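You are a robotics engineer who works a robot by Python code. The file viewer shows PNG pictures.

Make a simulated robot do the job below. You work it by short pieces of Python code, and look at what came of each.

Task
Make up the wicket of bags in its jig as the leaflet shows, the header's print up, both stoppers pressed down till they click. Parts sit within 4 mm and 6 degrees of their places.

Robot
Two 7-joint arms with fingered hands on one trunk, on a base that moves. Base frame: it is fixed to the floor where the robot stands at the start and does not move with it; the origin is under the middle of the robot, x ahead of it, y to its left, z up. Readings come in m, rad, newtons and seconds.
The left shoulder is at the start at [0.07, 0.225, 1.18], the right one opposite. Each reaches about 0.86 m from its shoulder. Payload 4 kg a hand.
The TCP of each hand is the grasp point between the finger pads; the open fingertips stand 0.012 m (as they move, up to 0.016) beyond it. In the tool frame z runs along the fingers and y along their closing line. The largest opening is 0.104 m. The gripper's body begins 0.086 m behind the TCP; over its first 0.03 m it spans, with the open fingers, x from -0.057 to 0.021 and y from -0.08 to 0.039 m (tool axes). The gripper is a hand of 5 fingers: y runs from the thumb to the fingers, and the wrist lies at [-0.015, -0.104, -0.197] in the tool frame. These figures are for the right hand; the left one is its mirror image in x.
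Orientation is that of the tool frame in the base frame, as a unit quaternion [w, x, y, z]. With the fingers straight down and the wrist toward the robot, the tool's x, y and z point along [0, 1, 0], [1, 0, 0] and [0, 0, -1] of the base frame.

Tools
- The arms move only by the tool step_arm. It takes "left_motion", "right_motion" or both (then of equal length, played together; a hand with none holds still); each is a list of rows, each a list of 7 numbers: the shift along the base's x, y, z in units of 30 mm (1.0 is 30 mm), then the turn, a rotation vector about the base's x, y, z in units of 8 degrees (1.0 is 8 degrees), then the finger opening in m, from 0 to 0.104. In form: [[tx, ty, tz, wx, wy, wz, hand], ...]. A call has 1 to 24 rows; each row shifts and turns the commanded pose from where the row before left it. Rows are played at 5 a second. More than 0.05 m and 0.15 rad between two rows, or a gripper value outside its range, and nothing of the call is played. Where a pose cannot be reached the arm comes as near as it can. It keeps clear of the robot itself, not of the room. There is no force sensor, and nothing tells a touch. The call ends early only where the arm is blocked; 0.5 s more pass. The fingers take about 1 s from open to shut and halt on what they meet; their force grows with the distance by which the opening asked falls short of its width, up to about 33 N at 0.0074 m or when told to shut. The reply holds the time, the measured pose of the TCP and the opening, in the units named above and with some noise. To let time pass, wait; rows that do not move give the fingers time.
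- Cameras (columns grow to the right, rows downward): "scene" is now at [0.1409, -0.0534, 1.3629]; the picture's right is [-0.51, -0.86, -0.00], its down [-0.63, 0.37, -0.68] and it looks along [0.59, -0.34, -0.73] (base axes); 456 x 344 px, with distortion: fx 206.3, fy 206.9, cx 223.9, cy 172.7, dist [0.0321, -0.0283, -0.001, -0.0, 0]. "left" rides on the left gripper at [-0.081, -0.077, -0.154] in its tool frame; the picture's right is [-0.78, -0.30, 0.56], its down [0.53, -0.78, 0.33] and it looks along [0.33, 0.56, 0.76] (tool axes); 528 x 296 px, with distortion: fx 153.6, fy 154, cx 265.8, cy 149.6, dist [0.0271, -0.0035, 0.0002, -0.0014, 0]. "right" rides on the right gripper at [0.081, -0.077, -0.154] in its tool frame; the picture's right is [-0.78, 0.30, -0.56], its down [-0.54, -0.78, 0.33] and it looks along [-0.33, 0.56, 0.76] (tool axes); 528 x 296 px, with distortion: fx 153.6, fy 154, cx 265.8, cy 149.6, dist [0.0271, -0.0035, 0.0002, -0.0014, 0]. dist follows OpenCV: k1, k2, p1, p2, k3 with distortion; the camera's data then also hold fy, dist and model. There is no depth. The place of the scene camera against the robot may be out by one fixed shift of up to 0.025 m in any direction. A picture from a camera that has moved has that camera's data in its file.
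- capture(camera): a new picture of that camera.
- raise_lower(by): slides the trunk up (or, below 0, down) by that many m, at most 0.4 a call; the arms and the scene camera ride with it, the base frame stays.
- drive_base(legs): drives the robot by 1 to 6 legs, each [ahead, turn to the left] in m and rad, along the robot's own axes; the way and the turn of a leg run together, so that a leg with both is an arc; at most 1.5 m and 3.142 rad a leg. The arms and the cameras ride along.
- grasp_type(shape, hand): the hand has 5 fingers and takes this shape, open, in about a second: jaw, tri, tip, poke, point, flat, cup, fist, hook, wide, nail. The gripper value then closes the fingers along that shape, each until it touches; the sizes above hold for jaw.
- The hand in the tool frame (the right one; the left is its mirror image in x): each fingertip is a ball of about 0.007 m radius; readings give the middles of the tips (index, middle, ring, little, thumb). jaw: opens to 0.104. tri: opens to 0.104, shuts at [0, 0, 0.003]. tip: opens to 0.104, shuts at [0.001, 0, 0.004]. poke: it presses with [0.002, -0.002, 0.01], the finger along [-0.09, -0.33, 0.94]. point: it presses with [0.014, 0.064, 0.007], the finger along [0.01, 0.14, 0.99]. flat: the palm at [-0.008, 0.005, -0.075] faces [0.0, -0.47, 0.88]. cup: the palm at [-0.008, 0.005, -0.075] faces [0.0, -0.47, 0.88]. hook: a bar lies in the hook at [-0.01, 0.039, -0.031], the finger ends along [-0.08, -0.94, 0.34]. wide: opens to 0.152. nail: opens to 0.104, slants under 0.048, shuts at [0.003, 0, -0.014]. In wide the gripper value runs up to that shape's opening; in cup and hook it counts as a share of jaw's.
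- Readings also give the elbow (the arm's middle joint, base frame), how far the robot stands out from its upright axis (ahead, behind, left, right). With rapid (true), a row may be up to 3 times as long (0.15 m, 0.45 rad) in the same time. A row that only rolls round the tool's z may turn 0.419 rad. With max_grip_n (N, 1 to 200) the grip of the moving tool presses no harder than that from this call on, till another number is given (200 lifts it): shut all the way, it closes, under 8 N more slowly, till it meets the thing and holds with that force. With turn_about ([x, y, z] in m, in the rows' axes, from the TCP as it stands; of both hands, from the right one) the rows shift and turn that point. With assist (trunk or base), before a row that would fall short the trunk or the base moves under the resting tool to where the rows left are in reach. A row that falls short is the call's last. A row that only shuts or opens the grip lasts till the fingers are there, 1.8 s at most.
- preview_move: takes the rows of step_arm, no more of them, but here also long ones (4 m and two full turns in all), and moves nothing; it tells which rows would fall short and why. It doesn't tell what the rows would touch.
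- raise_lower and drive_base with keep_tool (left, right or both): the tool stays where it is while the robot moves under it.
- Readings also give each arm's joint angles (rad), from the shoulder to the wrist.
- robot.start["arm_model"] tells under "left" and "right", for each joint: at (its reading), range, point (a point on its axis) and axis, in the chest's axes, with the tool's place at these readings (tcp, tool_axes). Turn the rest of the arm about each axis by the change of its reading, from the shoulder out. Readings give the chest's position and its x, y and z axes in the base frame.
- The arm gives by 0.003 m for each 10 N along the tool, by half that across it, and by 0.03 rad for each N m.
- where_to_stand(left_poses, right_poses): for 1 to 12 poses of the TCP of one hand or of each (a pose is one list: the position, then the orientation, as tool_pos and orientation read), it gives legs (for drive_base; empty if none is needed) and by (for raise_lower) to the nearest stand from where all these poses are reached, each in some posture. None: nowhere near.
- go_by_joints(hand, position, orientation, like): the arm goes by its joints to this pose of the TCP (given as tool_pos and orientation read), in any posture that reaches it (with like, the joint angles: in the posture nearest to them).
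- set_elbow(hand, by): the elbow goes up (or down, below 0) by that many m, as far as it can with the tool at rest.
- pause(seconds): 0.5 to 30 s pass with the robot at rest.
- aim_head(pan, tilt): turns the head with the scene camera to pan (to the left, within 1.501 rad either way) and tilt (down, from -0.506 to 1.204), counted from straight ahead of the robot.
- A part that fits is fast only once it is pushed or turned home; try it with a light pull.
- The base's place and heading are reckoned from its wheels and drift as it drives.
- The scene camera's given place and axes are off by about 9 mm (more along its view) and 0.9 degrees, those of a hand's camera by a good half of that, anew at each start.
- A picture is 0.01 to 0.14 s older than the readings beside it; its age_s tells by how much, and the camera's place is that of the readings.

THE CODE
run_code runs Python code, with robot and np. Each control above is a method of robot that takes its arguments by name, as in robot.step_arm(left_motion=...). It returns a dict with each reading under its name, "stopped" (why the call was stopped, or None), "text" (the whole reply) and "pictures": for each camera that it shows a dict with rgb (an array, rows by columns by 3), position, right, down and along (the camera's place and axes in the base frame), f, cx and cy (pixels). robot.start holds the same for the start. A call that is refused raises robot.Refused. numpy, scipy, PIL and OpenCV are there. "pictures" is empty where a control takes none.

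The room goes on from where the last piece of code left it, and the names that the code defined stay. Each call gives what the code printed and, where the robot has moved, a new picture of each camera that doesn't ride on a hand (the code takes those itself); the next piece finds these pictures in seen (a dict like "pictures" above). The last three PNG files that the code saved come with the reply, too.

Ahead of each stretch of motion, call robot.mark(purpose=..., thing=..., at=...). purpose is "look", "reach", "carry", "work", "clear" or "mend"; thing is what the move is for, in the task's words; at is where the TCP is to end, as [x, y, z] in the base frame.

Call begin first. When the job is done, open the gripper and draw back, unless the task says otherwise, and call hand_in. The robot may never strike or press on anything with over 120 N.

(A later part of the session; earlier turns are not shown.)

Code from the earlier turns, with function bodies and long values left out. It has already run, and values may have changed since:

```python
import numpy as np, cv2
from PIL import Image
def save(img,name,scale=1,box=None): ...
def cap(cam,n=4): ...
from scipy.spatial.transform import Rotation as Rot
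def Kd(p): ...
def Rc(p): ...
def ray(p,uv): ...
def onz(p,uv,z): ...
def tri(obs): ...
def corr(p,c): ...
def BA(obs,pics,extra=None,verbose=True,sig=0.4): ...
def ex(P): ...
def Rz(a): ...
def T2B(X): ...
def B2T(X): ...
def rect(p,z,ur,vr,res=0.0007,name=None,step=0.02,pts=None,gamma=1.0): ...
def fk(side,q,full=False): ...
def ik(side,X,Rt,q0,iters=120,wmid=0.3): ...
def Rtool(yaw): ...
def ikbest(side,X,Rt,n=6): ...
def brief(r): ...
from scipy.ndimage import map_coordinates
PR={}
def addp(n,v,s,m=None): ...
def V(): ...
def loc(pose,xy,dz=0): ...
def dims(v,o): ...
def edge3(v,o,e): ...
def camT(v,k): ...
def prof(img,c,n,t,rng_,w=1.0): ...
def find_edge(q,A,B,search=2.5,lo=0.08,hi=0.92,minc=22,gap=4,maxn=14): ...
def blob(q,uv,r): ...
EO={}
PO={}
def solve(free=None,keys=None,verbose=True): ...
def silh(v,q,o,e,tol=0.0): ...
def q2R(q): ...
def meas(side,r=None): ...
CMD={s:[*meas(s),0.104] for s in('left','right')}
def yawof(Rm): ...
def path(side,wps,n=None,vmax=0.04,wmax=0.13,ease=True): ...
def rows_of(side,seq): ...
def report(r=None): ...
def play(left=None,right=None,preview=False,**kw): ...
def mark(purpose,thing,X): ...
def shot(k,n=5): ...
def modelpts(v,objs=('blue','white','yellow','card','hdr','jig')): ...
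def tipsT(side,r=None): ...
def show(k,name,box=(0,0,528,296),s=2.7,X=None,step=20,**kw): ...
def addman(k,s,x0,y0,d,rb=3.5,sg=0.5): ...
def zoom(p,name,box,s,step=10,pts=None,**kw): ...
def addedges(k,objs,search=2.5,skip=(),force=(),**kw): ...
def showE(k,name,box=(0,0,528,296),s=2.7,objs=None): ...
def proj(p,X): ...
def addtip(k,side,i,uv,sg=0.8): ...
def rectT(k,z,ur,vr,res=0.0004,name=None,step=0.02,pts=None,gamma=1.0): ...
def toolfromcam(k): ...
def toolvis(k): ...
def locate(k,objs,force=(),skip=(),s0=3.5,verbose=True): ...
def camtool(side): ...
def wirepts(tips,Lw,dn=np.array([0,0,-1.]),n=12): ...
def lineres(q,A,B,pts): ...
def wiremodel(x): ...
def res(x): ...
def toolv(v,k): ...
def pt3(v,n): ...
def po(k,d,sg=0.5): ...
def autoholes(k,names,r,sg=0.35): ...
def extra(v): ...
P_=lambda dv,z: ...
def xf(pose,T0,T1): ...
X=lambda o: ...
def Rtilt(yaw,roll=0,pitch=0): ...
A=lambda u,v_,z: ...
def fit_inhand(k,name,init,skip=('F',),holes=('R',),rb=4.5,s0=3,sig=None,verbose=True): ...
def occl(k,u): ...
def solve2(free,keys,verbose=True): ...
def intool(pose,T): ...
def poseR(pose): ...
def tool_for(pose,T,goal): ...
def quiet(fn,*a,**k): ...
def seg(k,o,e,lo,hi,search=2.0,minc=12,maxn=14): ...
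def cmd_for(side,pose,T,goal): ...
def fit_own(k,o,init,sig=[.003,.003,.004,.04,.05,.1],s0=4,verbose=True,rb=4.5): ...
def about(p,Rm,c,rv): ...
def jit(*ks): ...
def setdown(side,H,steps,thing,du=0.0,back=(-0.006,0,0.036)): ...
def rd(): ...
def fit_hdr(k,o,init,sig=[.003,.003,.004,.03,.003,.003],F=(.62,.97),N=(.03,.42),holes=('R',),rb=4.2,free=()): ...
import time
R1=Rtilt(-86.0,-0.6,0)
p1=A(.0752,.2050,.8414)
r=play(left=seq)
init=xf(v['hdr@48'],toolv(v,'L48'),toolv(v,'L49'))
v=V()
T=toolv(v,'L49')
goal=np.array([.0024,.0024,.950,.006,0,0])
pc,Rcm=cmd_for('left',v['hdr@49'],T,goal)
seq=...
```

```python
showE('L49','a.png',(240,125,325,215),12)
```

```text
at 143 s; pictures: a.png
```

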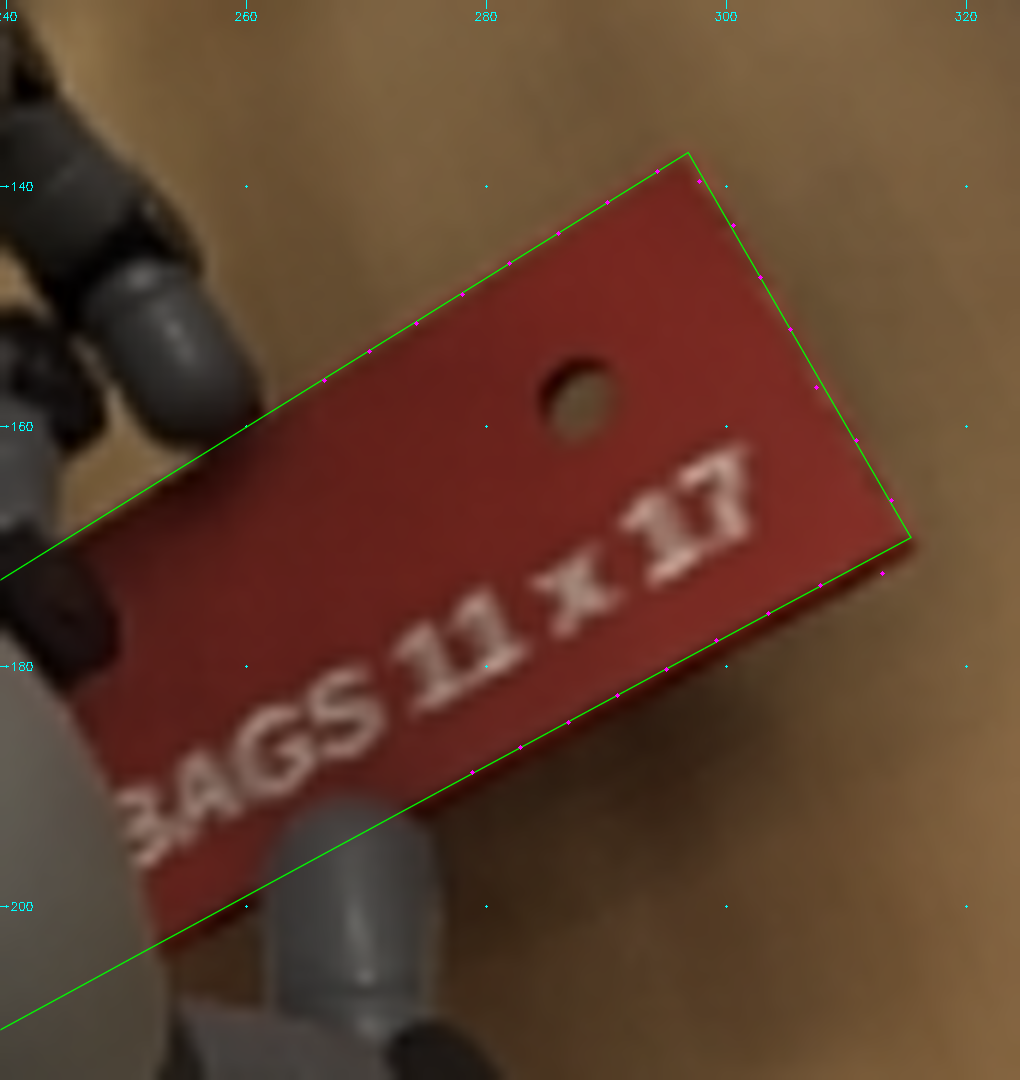

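```python
from scipy.optimize import least_squares
from scipy.ndimage import gaussian_filter
def samp(k,P,sig=0.5,v=None):
    q=camT(v or V(),k); img=q['rgb'].astype(np.float32); uv=proj(q,P)
    g=gaussian_filter(img[...,1]/(img[...,0]+10),sig) if False else gaussian_filter(img[...,1],sig)
    return map_coordinates(g,[uv[:,1],uv[:,0]],order=3,mode='nearest')
def textpts(k,pose,patches,masks=()):
    """track print patches of the header (reference L41) in picture k"""
    v=V(); q=camT(v,k); out=[]
    for (cx,cy) in patches:
        g=np.array([(cx+a,cy+b) for a in np.arange(-.0065,.0066,.0005) for b in np.arange(-.007,.0071,.0005)])
        t=samp('L41',loc(v['hdr@41'],g),v=v); t=(t-t.mean())/t.std()
        uv=proj(q,loc(pose,g)); im=gaussian_filter(q['rgb'][...,1].astype(np.float32),.5)
        def res(d):
            s=map_coordinates(im,[uv[:,1]+d[1],uv[:,0]+d[0]],order=3,mode='nearest'); return (s-s.mean())/s.std()-t
        best=min(((np.sum(res((a,b))**2),a,b) for a in np.arange(-2.5,2.6,.5) for b in np.arange(-2.5,2.6,.5)))
        s=least_squares(res,best[1:],diff_step=None,x_scale=1)
        out.append(((cx,cy),proj(q,loc(pose,[(cx,cy)]))[0]+s.x,1-np.mean(s.fun**2)/2,s.x))
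    return out
v=V()
# where is the print in the header's frame?
g=np.array([(a,b) for a in np.arange(.02,-.03,-.00025) for b in np.arange(.058,-.058,-.00025)])
t=samp('L41',loc(v['hdr@41'],g)).reshape(len(np.arange(.02,-.03,-.00025)),-1)
Image.fromarray(np.clip(t*1.5,0,255).astype(np.uint8)).resize((t.shape[1]*2,t.shape[0]*2)).save('a.png')
```

```text
at 143 s; pictures: a.png
```

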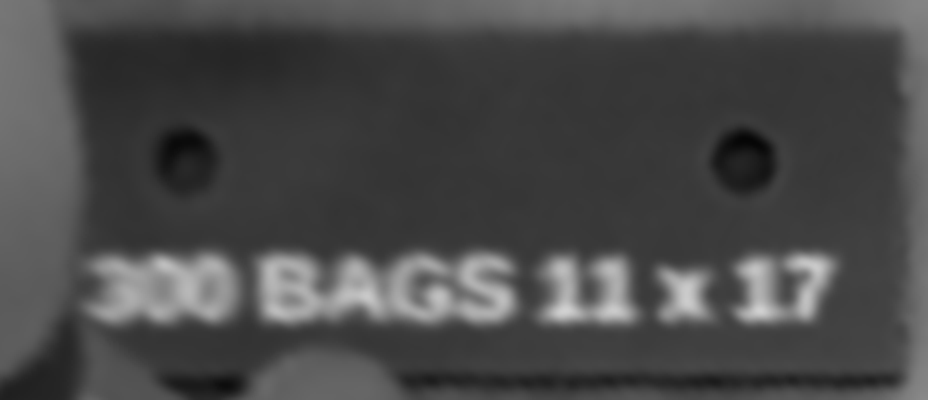

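```python
PATCH=[(-.0155,y) for y in (.012,.001,-.014,-.027,-.040)]
def fit_text(k,o,init,sig=[.001,.0015,.001,.05,.1,.05],F=(.62,.97),N=(.03,.38),patches=PATCH,verbose=True):
    init=np.r_[init,0,0][:6]; addp(o,init,sig); pose=init.copy(); q=camT(V(),k)
    for it in range(3):
        s_=3.5 if it==0 else 1.25
        seg(k,o,'F',*F,s_); seg(k,o,'R',.08,.92,s_); seg(k,o,'N',*N,s_)
        tp=textpts(k,pose,patches); v=V()
        def res(x,parts=False):
            v[o]=x; rr=[]
            for e in 'FRN':
                pts=EO[k][o,e]
                if len(pts)==0: continue
                a,b=edge3(v,o,e); uv=proj(q,a+np.linspace(-.05,1.05,60)[:,None]*(b-a)); d=[]
                for u in pts:
                    i=min(np.argmin(np.linalg.norm(uv-u,axis=1)),58); t=uv[i+1]-uv[i]; t/=np.linalg.norm(t); d.append((u-uv[i])[0]*t[1]-(u-uv[i])[1]*t[0])
                rr.append(np.array(d)/.3)
            rr.append(np.concatenate([(proj(q,loc(x,[c]))[0]-u)/.12 for c,u,n,_ in tp if n>.75]))
            rr.append((x-init)/np.array(sig))
            return rr if parts else np.concatenate(rr)
        s=least_squares(res,pose,loss='soft_l1',x_scale=[.001]*3+[.02]*3); pose=s.x; PR[o][0][:]=pose
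    if verbose:
        print('ncc',[round(n,2) for _,_,n,_ in tp],[np.round(p,1) for p in res(pose,True)[-2:]])
        v=V(); T=toolv(v,k); Ro=T[1].T@poseR(pose)
        print(k,np.round(pose*1000,1),'sd',np.round(np.sqrt(np.diag(np.linalg.inv(s.jac.T@s.jac)))*1000,1),'holes in tool',np.round((loc(pose,[(0,.035),(0,-.035)])-T[0])@T[1]*1000,1).tolist())
    return pose
v=V()
fit_text('L47','hdr@47',v['hdr@47'],sig=[.002,.002,.002,.05,.05,.05],F=(.45,.97))
fit_text('L48','hdr@48',v['hdr@48'],sig=[.002,.002,.002,.05,.05,.05])
v=V(); init=xf(v['hdr@48'],toolv(v,'L48'),toolv(v,'L49'))
fit_text('L49','hdr@49',init)
```

```text
ncc [np.float32(0.96), np.float32(0.98), np.float32(0.99), np.float32(0.99), np.float32(0.99)] [array([ 0.1, -0.3, -0.6,  0.5,  0.6,  0.3,  0.2,  0.5,  1.1,  0.4]), array([-0. , -0.1, -0. , -0.1, -0. ,  0.1])]
L47 [ 7.3700e+01  1.9830e+02  8.5500e+02 -1.5133e+03 -6.0000e-01  5.6000e+00] sd [ 0.3  0.2  0.4  5.1 10.8  9.1] holes in tool [[34.4, 4.5, -10.1], [-35.6, 4.0, -10.4]]
ncc [np.float32(0.99), np.float32(0.98), np.float32(0.99), np.float32(0.99), np.float32(0.99)] [array([ 0.2,  0. , -0.9,  0.5,  0.6,  0.2,  0.7,  0.5,  0.8,  0.5]), array([-0. , -0.2, -0.2, -0.2, -0.2,  0.1])]
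L48 [ 7.190e+01  1.966e+02  8.537e+02 -1.505e+03 -7.600e+00  1.400e+00] sd [ 0.3  0.2  0.3  5.3 11.6 10.9] holes in tool [[34.4, 5.5, -10.7], [-35.6, 5.6, -11.3]]
ncc [np.float32(0.98), np.float32(0.97), np.float32(0.99), np.float32(0.99), np.float32(1.0)] [array([ 0.2,  0.1, -0.9,  0.5,  0.4,  0.6,  0.7,  0.7,  0.1,  1.2]), array([ 0.5, -0.3, -1.8,  0.3,  1. , -0.1])]
L49 [   74.4   198.9   889.7 -1491.1    92.     -4.3] sd [ 0.2  0.2  0.3  5.7 13.  11.4] holes in tool [[34.8, 5.5, -12.3], [-34.9, 6.4, -6.0]]
at 143 s; pictures: none, as the robot has not moved
```

```python
v=V(); T=toolv(v,'L49')
goal=np.array([.0024,.0024,.950,.006,0,0])
pc,Rcm=cmd_for('left',v['hdr@49'],T,goal); pc=pc+[.001,0,0]; print(np.round(pc*1000,1),yawof(Rcm))
mark('carry','header',A(-.002,.002,.90))
seq=path('left',[(A(.068,.190,.915),Rtilt(-78,-.6),None),(A(.035,.115,.958),Rtilt(-42,-2.5),None),(A(.006,.025,.956),Rtilt(-7,-4.5),None),(pc,Rcm,None)],wmax=0.105,vmax=0.03)
print(len(seq))
r=play(left=seq)
print(r['left_fingertips'])
shot('L50');shot('R50');shot('S50'); jit('S50'); v=V()
init=xf(v['hdr@49'],toolv(v,'L49'),toolv(v,'L50')); addp('hdr@50',init,[.001]*3+[.05]*3)
show('L50','a.png',(170,80,400,280),5.5,X=X('hdr@50')+[v['wL3'],v['wR3']])
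show('R50','b.png',(130,0,330,120),6,X=X('hdr@50')+[v['wL3'],v['wR3']])
show('S50','c.png',(180,100,300,200),10,X=X('hdr@50')+[v['wL3'],v['wR3']])
```

```text
[ -1.4   2.  938.7] [-0.17 -0.4  -5.32]
16
t 146.1 stopped None chest z 1.1798
  left [-2.500e+00 -1.000e-01  9.385e+02] [-0.01 -0.4  -5.36] err [-1.2 -2.1 -0.2] [-0.04  0.01  0.16] w 0.0376 q [1.082, 0.003, -1.255, 1.763, 0.442, -1.801, 1.424]
  right [  75.5 -226.9  906.5] [69.9  0.   0. ] err [1.5 1.1 1.5] [ 0.   0.  -0.1] w 0.0317 q [0.778, 0.871, -0.487, 1.339, 1.559, -1.508, -1.045]
[[-0.0009, 0.0259, -0.0141], [0.0093, -0.0024, -0.0573], [0.0256, -0.0055, -0.064], [0.0374, -0.0059, -0.0696], [-0.0006, -0.0271, -0.015]]
at 146 s; pictures: scene, a.png, b.png, c.png
```

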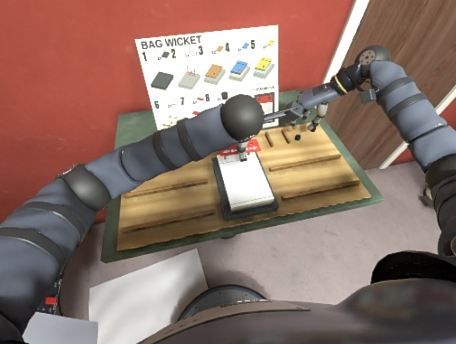

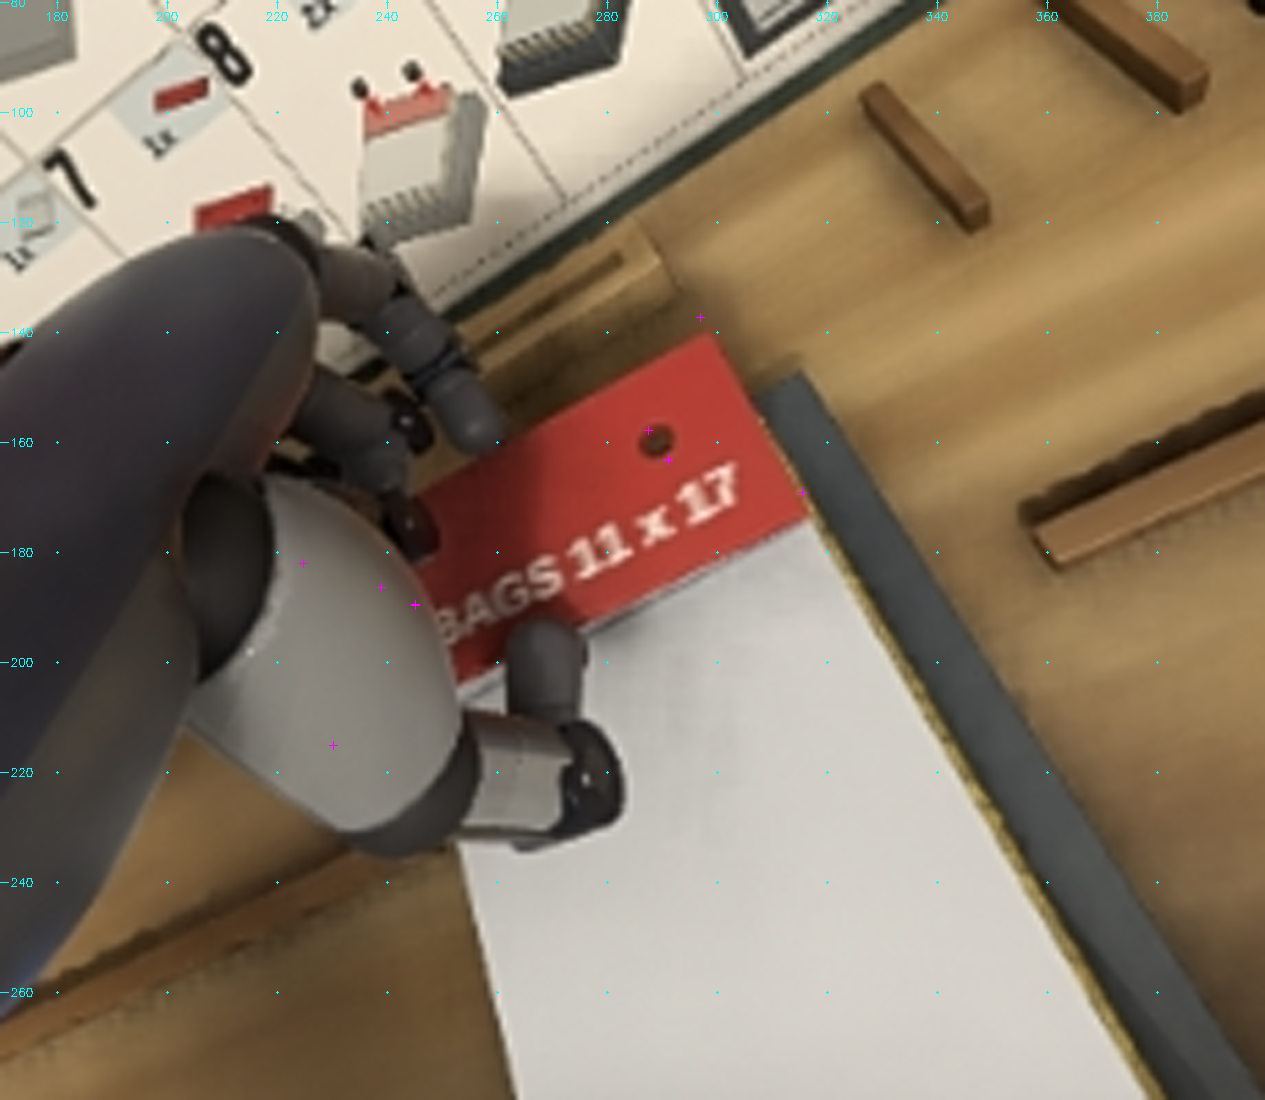

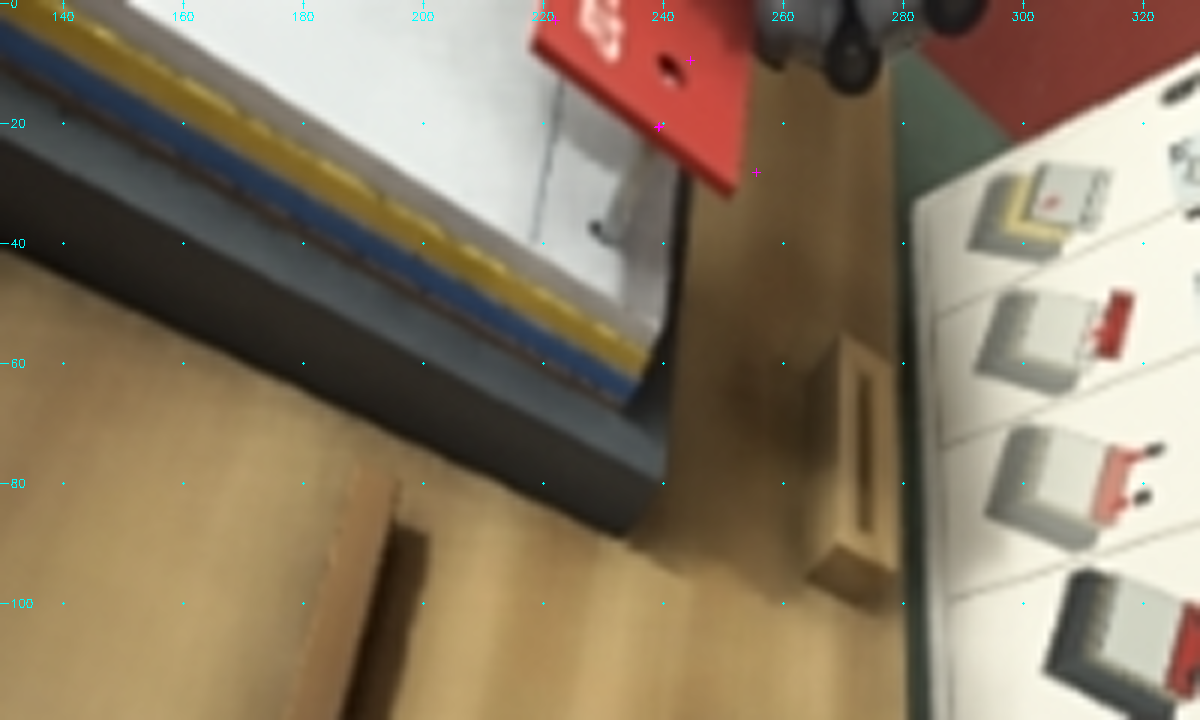

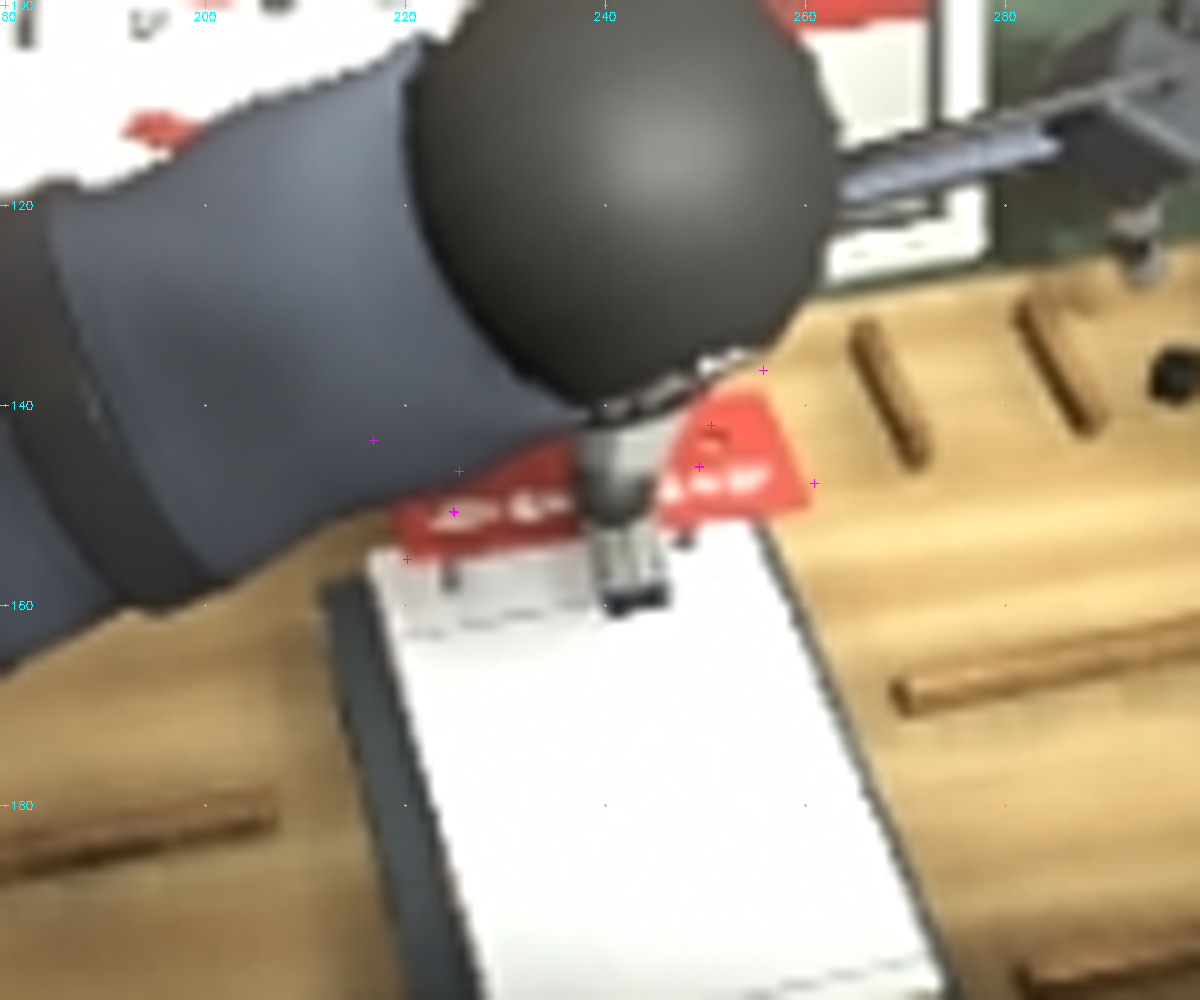

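```python
v=V()
print({k:np.round(v[k],4) for k in ['jig','white@38','yellow@j','blue@j','wL3','wR3','packD','jigD']})
print({k:list(EO[k].keys()) for k in ['L37','L38','R38','L39','R39','R37'] if k in EO}); print({k:list(PO[k].keys()) for k in ['L37','L38','R38','L39','R39','R37'] if k in PO})
Xs=[]
for o in ['jig','yellow@j']:
    for e in 'FNLR':
        a,b=edge3(v,o,e); Xs+=list(a+np.linspace(0,1,12)[:,None]*(b-a))
Xs+=[v['s1'][:3],v['s2'][:3]]
show('L50','a.png',(100,0,528,296),3,X=Xs)
show('R50','b.png',(30,0,400,296),3.2,X=Xs)
```

```text
{'jig': array([0.002 , 0.0025, 0.8776, 0.0028]), 'white@38': array([ 2.400e-03,  4.000e-03,  9.263e-01,  9.600e-03,  1.000e-04,
       -1.500e-02]), 'yellow@j': array([ 0.001, -0.002,  0.9  ,  0.009]), 'blue@j': array([0.0032, 0.0028, 0.8899, 0.0091]), 'wL3': array([0.002 , 0.0374, 0.9351]), 'wR3': array([ 0.003 , -0.0325,  0.9348]), 'packD': array([ 0.0174, -0.1528,  0.0551,  0.035 ]), 'jigD': array([ 0.0321, -0.1626,  0.0698])}
{'L37': [('white@37', 'N'), ('white@37', 'R'), ('white@37', 'L'), ('white@37', 'F'), ('jig', 'L'), ('jig', 'N'), ('jig', 'F')], 'R37': [('jig', 'R'), ('yellow@j', 'F'), ('white@37', 'F'), ('white@37', 'R')]}
{'L37': ['white@37.L'], 'R37': ['white@37.R']}
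at 146 s; pictures: a.png, b.png
```

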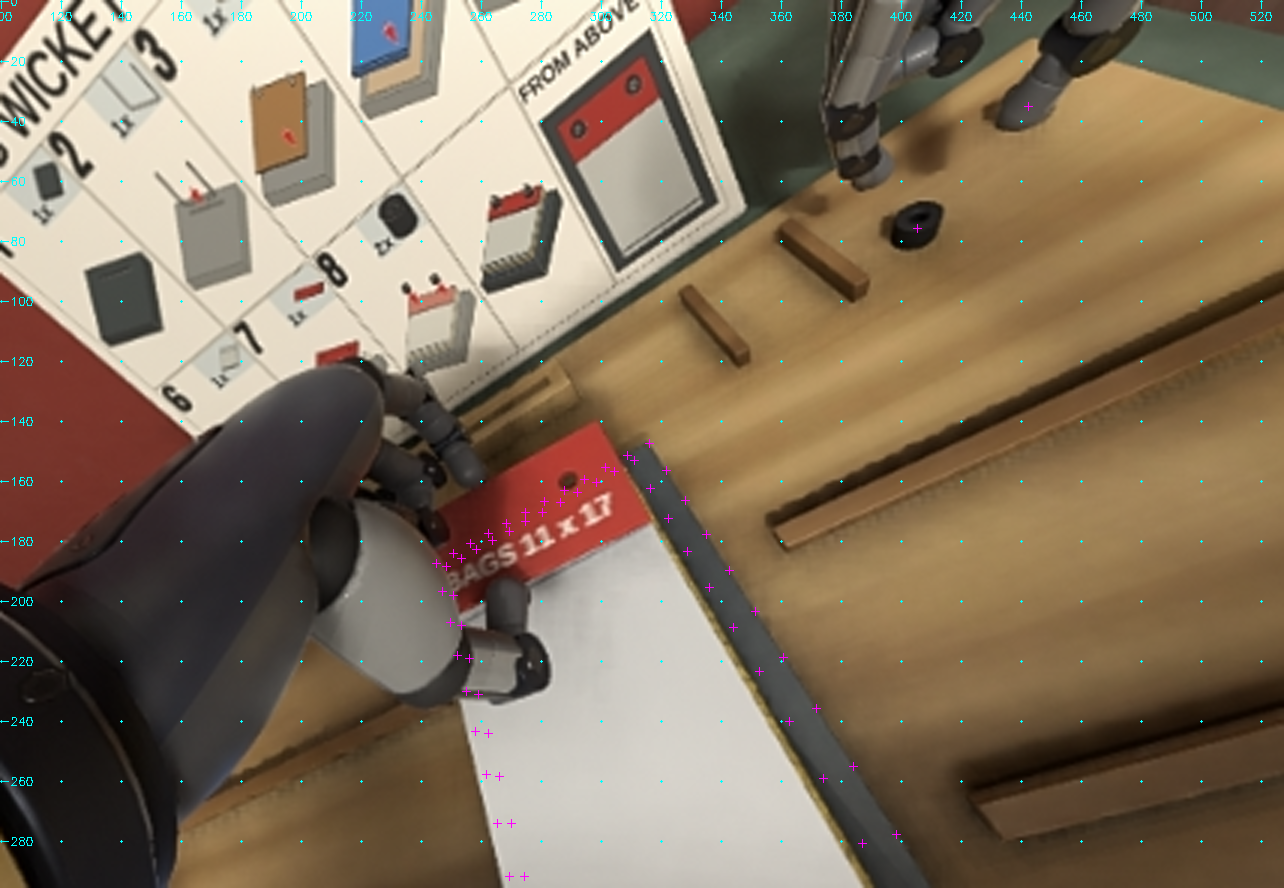

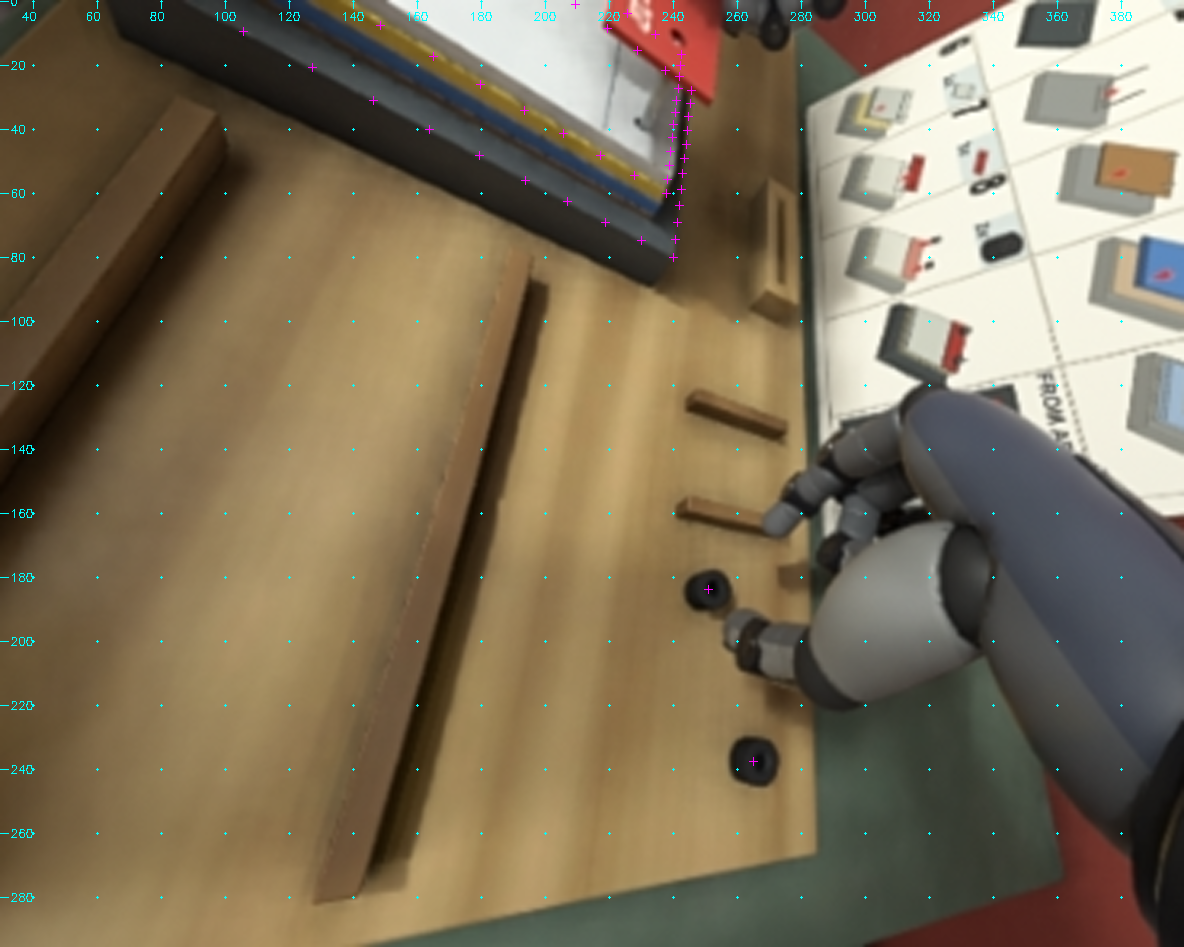

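```python
PR['jL50'][2][:]=[.0015]*3+[.002]*3; PR['jR50'][2][:]=[.001]*3+[.002]*3
for it in range(2):
    s_=3 if it==0 else 1.5
    seg('L50','jig','R',.05,.97,s_); seg('L50','jig','F',.9,.98,s_,maxn=4)
    autoholes('L50',['s1'],9,1.0)
    seg('R50','jig','R',.1,.95,s_); seg('R50','jig','F',.75,.97,s_,maxn=5); autoholes('R50',['s1','s2'],9,.7)
    solve2(['jL50','jR50'],['L50','R50'],it==1)
v=V(); print(toolv(v,'L50')[0],toolv(v,'R50')[0])
init=xf(v['hdr@49'],toolv(v,'L49'),toolv(v,'L50')); init[4]+=.07; init[2]-=.001
pose=fit_text('L50','hdr@50',init,sig=[.001,.0015,.002,.05,.15,.05])
showE('L50','a.png',(230,120,350,220),10)
show('R50','b.png',(200,0,280,60),14,X=X('hdr@50')+[v['wL3'],v['wR3']])
```

```text
L50 jigR:-0.0/0.3 jigF:-0.1/0.0 s1:(0.2,-0.3)
R50 jigR:0.0/0.1 jigF:0.0/0.0 s1:(-0.3,-0.9) s2:(-0.2,0.3)
cost 3.5 n 56
[-4.47176062e-03 -8.24600675e-05  9.40877604e-01] [ 0.07512635 -0.22842736  0.90586434]
ncc [np.float32(0.96), np.float32(0.82), np.float32(0.99), np.float32(0.99), np.float32(0.99)] [array([ 0.4,  0.2, -1.9,  1.1,  0.9, -0.5,  0.3, -0.5, -0. , -0.3]), array([-0.3, -0. ,  0.1, -0.2,  0. , -0.2])]
L50 [ 1.100e+00  7.000e-01  9.494e+02  2.000e+00  7.150e+01 -7.900e+00] sd [ 0.2  0.2  0.4  6.2 14.5 12.5] holes in tool [[34.5, 5.6, -14.3], [-34.5, 5.7, -2.7]]
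at 146 s; pictures: a.png, b.png
```

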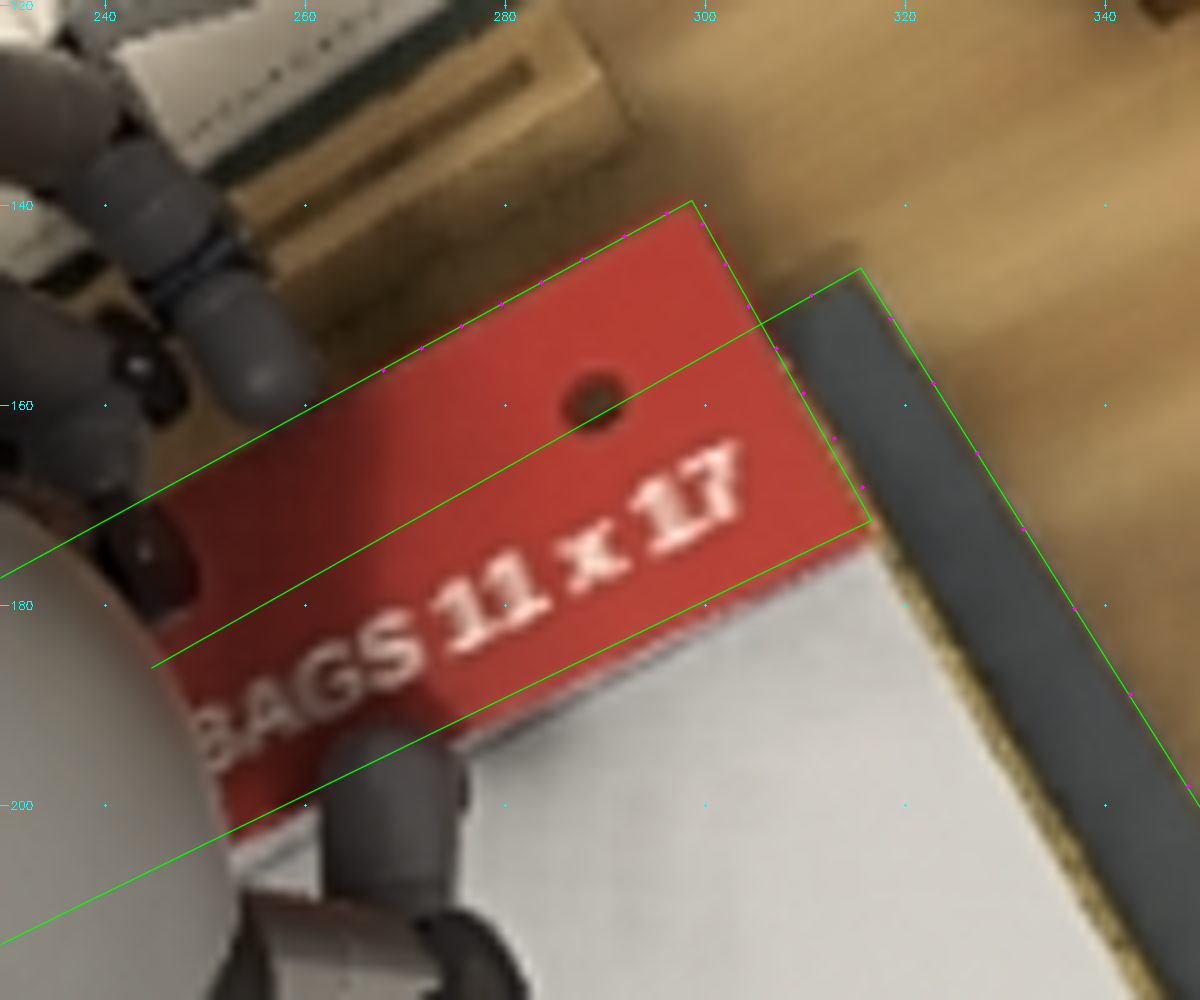

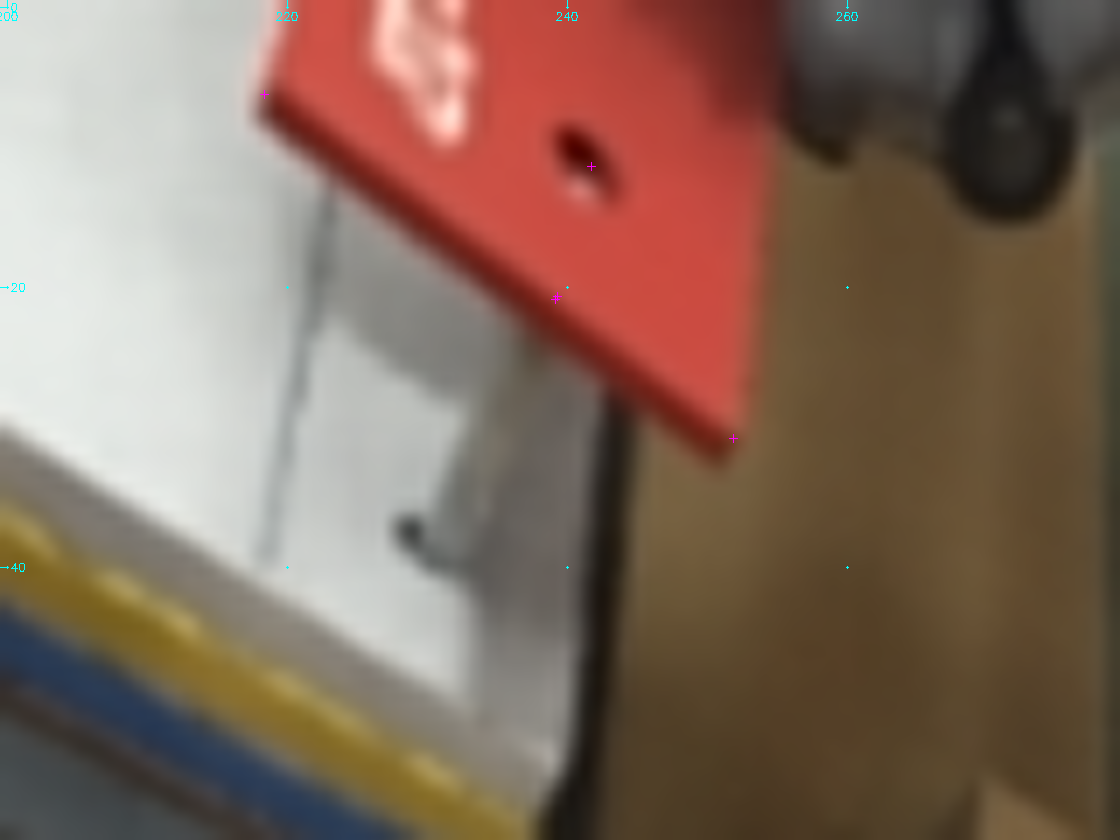

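```python
v=V(); T=toolv(v,'L50'); pose=v['hdr@50'].copy(); pose[0]-=.0003
goal=np.array([.0025,.0025,.9405,.010,.045,pose[5]])
pc,Rcm=cmd_for('left',pose,T,goal); print(np.round(pc*1000,1),yawof(Rcm))
seq=path('left',[(pc+[0,0,.004],Rcm,None),(pc,Rcm,None)],n=3)
r=play(left=seq)
shot('L51',3);shot('R51',3)
def locL(k):
    PR['j'+k][2][:]=[.0015]*3+[.002]*3
    for it in range(2):
        s_=3 if it==0 else 1.5
        seg(k,'jig','R',.05,.97,s_); seg(k,'jig','F',.9,.98,s_,maxn=4); autoholes(k,['s1'],9,1.0)
        solve2(['j'+k],[k],it==1)
def locR(k):
    PR['j'+k][2][:]=[.001]*3+[.002]*3
    for it in range(2):
        s_=3 if it==0 else 1.5
        seg(k,'jig','R',.1,.95,s_); seg(k,'jig','F',.75,.97,s_,maxn=5); autoholes(k,['s1','s2'],9,.7)
        solve2(['j'+k],[k],it==1)
locL('L51'); locR('R51'); v=V()
init=xf(v['hdr@50'],toolv(v,'L50'),toolv(v,'L51'))
pose=fit_text('L51','hdr@51',init,sig=[.001,.0015,.002,.05,.15,.05]); v=V()
show('L51','a.png',(250,125,330,195),14,X=X('hdr@51')[:6]+[v['wL3'],v['wR3']])
show('R51','b.png',(200,0,280,60),14,X=X('hdr@51')[:6]+[v['wL3'],v['wR3']])
```

```text
[3.000e-01 3.500e+00 9.298e+02] [ 0.29 -0.41 -6.83]
t 147.0 stopped None chest z 1.1804
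  left [ -1.3   3.4 929.2] [ 0.39 -0.1  -6.72] err [-1.6 -0.1 -0.6] [0.12 0.31 0.1 ] w 0.0376 q [1.059, 0.021, -1.255, 1.766, 0.429, -1.772, 1.433]
  right [  75.5 -226.8  906.5] [69.9  0.   0. ] err [1.5 1.2 1.5] [ 0.   0.  -0.1] w 0.0317 q [0.778, 0.871, -0.487, 1.339, 1.559, -1.508, -1.045]
L51 jigR:0.0/0.2 jigF:-0.0/0.0 s1:(0.4,-0.7)
cost 2.0 n 29
R51 jigR:-0.0/0.1 jigF:0.0/0.0 s1:(-0.3,-0.9) s2:(-0.1,0.3)
cost 1.5 n 33
ncc [np.float32(0.96), np.float32(0.8), np.float32(0.99), np.float32(0.99), np.float32(0.99)] [array([ 0.5,  0. , -1.8,  1. ,  0.8, -0.6, -0. , -0.4, -0.3,  0.2]), array([ 0.2,  0.1, -0.1, -0. ,  0. , -0.1])]
L51 [  3.5   2.5 938.7   6.9  55.6  -7.6] sd [ 0.2  0.2  0.4  5.7 13.9 12.1] holes in tool [[34.6, 5.8, -14.2], [-34.4, 5.8, -2.3]]
at 147 s; pictures: scene, a.png, b.png
```

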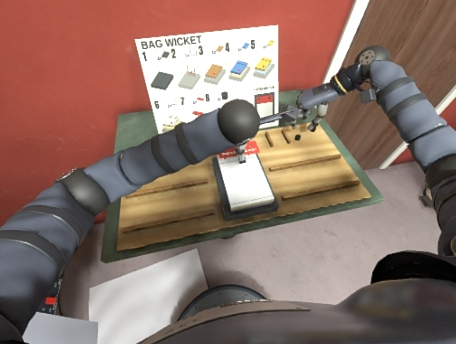

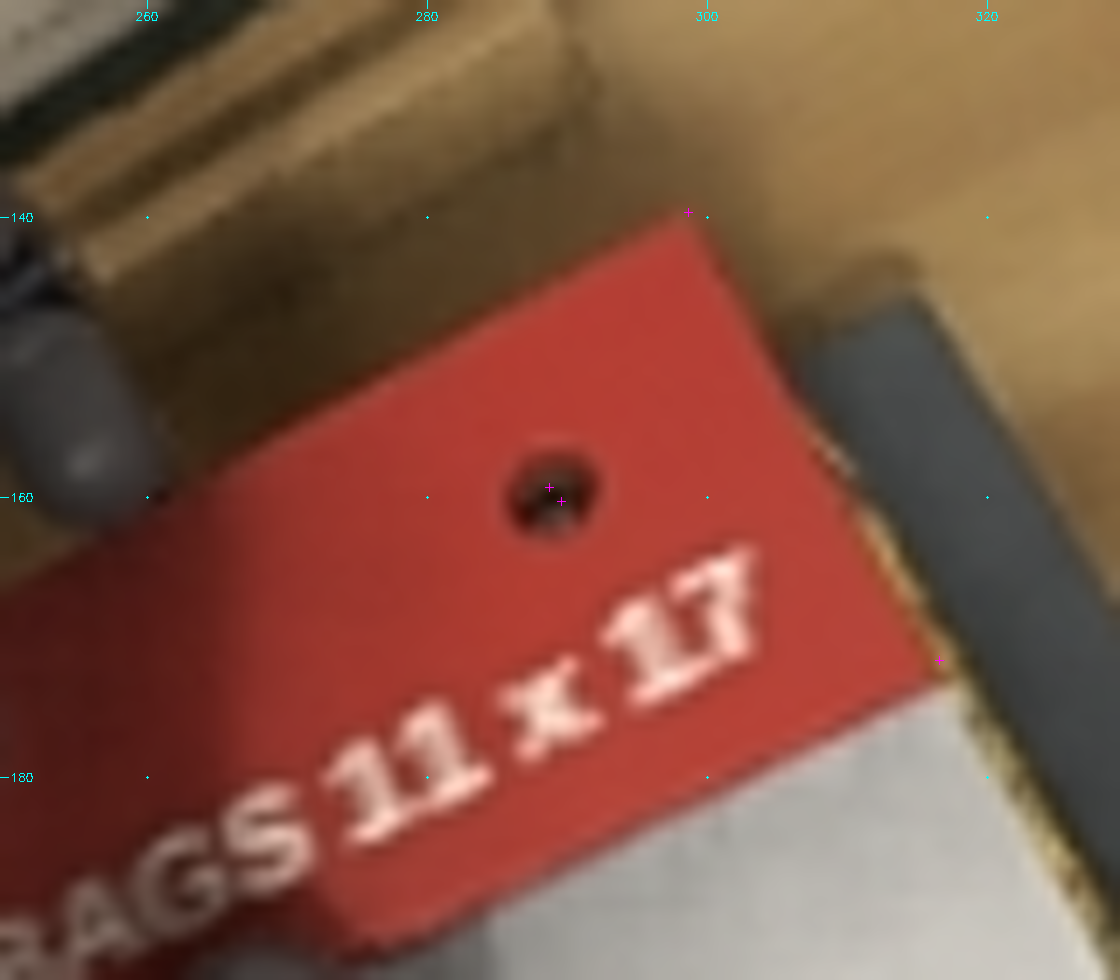

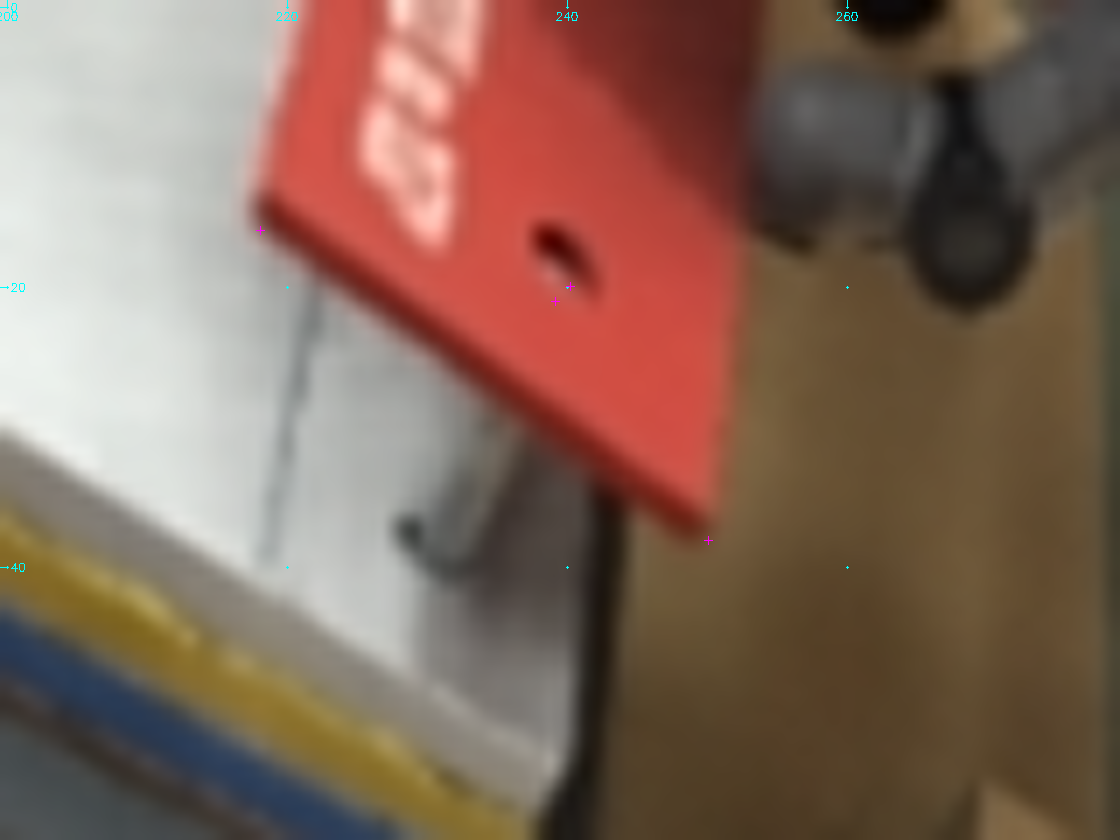

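```python
_pt3_old=pt3
def pt3(v,n):
    if '#' in n:
        o,xy=n.split('#'); c=[float(t) for t in xy.split(',')]; return loc(v[o],[c[:2]],c[2] if len(c)>2 else 0)[0]
    return _pt3_old(v,n)
def joint(n):
    L,R_,o='L%d'%n,'R%d'%n,'hdr@%d'%n
    addp(o,V()[o],[.004]*3+[.1]*3)
    for c,u,nc,_ in textpts(L,V()[o],PATCH):
        if nc>.9: po(L,{'%s#%g,%g'%(o,c[0],c[1]):u},.15)
    PR['j'+L][2][:]=[.002]*3+[.003]*3
    for it in range(3):
        s_=3 if it==0 else 1.25
        if it==0: po(R_,{o+'.R':HR},.4)
        else: seg(R_,o,'F',.65,.97,s_); seg(R_,o,'R',.1,.9,1.0); seg(R_,o,'N',.03,.25,s_)
        solve2([o,'j'+L,'j'+R_],[L,R_],it==2)
HR=(239.6,18.3); joint(51); v=V()
print(np.round(loc(v['hdr@51'],[(0,.035),(0,-.035)])*1000,1), v['wL3'],v['wR3'])
showE('R51','b.png',(200,0,280,60),14)
show('L51','a.png',(278,150,300,170),45,X=X('hdr@51')[:6]+[v['wR3'],v['wR3']-[0,0,.005],v['wR3']-[0,0,.010]],gain=2)
```

```text
L51 jigR:0.0/0.2 jigF:-0.1/0.0 hdr@51F:-0.0/0.0 hdr@51R:0.2/0.3 s1:(0.1,-0.3) hdr@51#-0.0155,0.012:(0.0,0.1) hdr@51#-0.0155,-0.014:(0.0,-0.0) hdr@51#-0.0155,-0.027:(-0.1,-0.0) hdr@51#-0.0155,-0.04:(-0.1,0.0)
R51 jigR:-0.0/0.1 jigF:0.0/0.0 hdr@51F:-0.2/0.1 hdr@51R:0.0/0.1 hdr@51N:-0.2/0.0 s1:(-0.3,-0.8) s2:(-0.1,0.5) hdr@51.R:(0.8,-0.2)
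hdr@51 [  2.9   2.4 940.1   1.9  39.9   5.4] +- [ 0.4  0.4  0.7  6.7 12.6 10.9]
cost 8.5 n 97
[[  2.8  37.4 941.5]
 [  2.9 -32.6 938.8]] [0.00196578 0.03742965 0.93511722] [ 0.00304417 -0.03252002  0.93483747]
at 147 s; pictures: b.png, a.png
```

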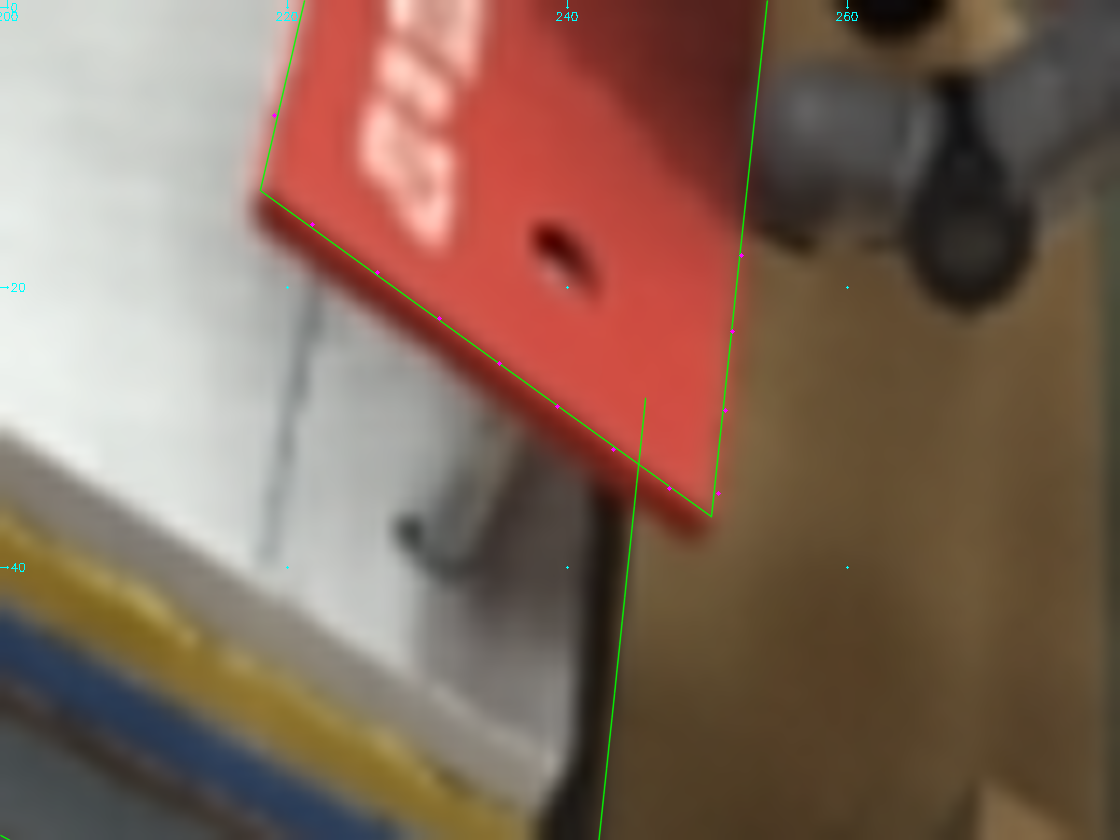

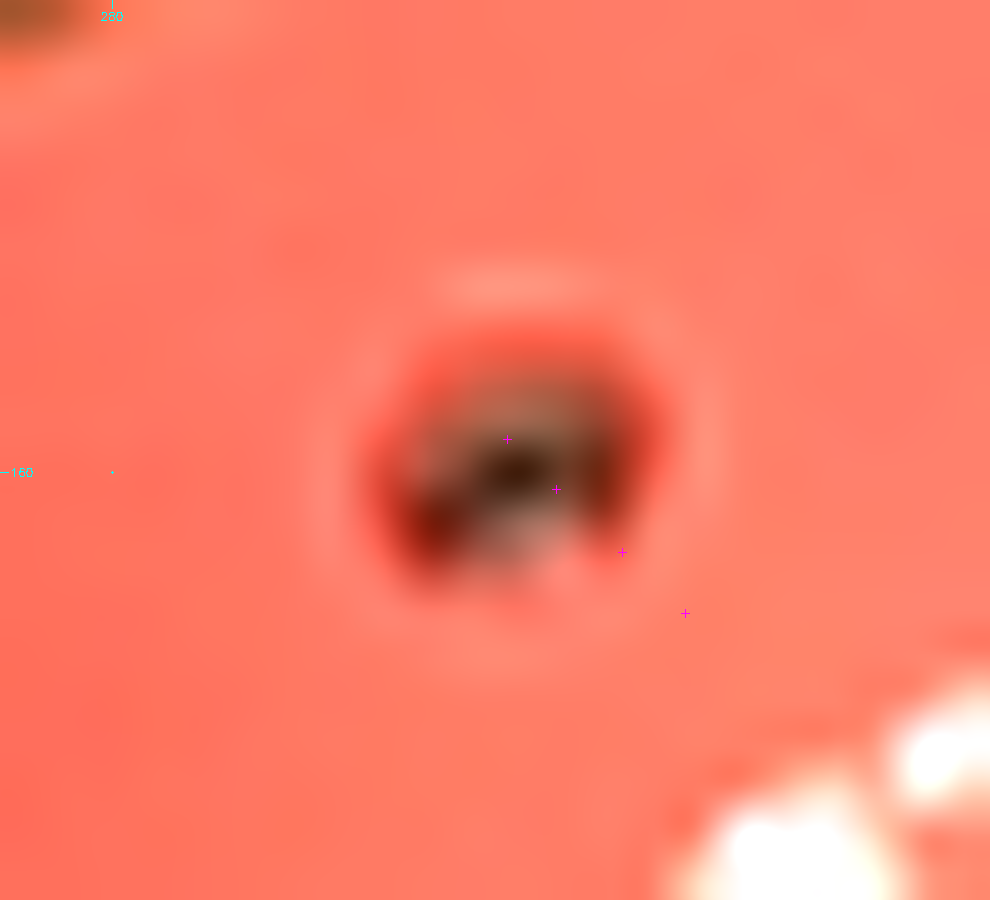

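```python
p,Rm,_=CMD['left']
Rn=Rot.from_rotvec([0,0,np.radians(.4)]).as_matrix()@Rm
seq=[(p+[-.0002,.0002,-z],Rn,0.0) for z in (.003,.007,.012)]
r=play(left=seq)
shot('L52',3);shot('R52',3)
locL('L52'); locR('R52'); v=V()
init=xf(v['hdr@51'],toolv(v,'L51'),toolv(v,'L52'))
pose=fit_text('L52','hdr@52',init,sig=[.001,.0015,.002,.05,.15,.05]); v=V()
show('L52','a.png',(230,115,350,215),9,X=X('hdr@52')[:6]+[v['wL3'],v['wR3']])
show('R52','b.png',(200,0,280,60),14,X=X('hdr@52')[:6]+[v['wL3'],v['wR3']])
```

```text
t 148.1 stopped None chest z 1.1804
  left [ -1.8   3.6 918.1] [ 0.39 -0.1  -6.72] err [-1.9 -0.1  0.3] [ 0.11  0.31 -0.3 ] w 0.0376 q [1.04, 0.028, -1.271, 1.763, 0.41, -1.752, 1.438]
  right [  75.5 -226.8  906.6] [69.9  0.   0. ] err [1.5 1.2 1.6] [ 0.   0.  -0.1] w 0.0317 q [0.778, 0.871, -0.487, 1.339, 1.559, -1.508, -1.045]
L52 jigR:0.0/0.2 jigF:-0.1/0.0 s1:(0.3,-0.4)
cost 2.0 n 29
R52 jigR:0.0/0.1 jigF:0.0/0.0 s1:(-0.3,-1.0) s2:(-0.1,0.3)
cost 1.5 n 33
ncc [np.float32(0.95), np.float32(0.81), np.float32(0.99), np.float32(0.99), np.float32(0.98)] [array([ 0.8, -2.7, -3.3,  0.9,  0.1,  1.8,  1.4,  3.5,  6. ,  3.8]), array([-1.8, -1.8,  1.8, -1.2, -0.5,  0.9])]
L52 [ 1.200e+00  5.000e-01  9.318e+02 -5.800e+01 -3.320e+01  4.660e+01] sd [ 0.3  0.3  0.6  8.9 18.4 14.4] holes in tool [[31.6, 6.1, -14.8], [-38.0, 1.6, -9.0]]
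at 148 s; pictures: scene, a.png, b.png
```

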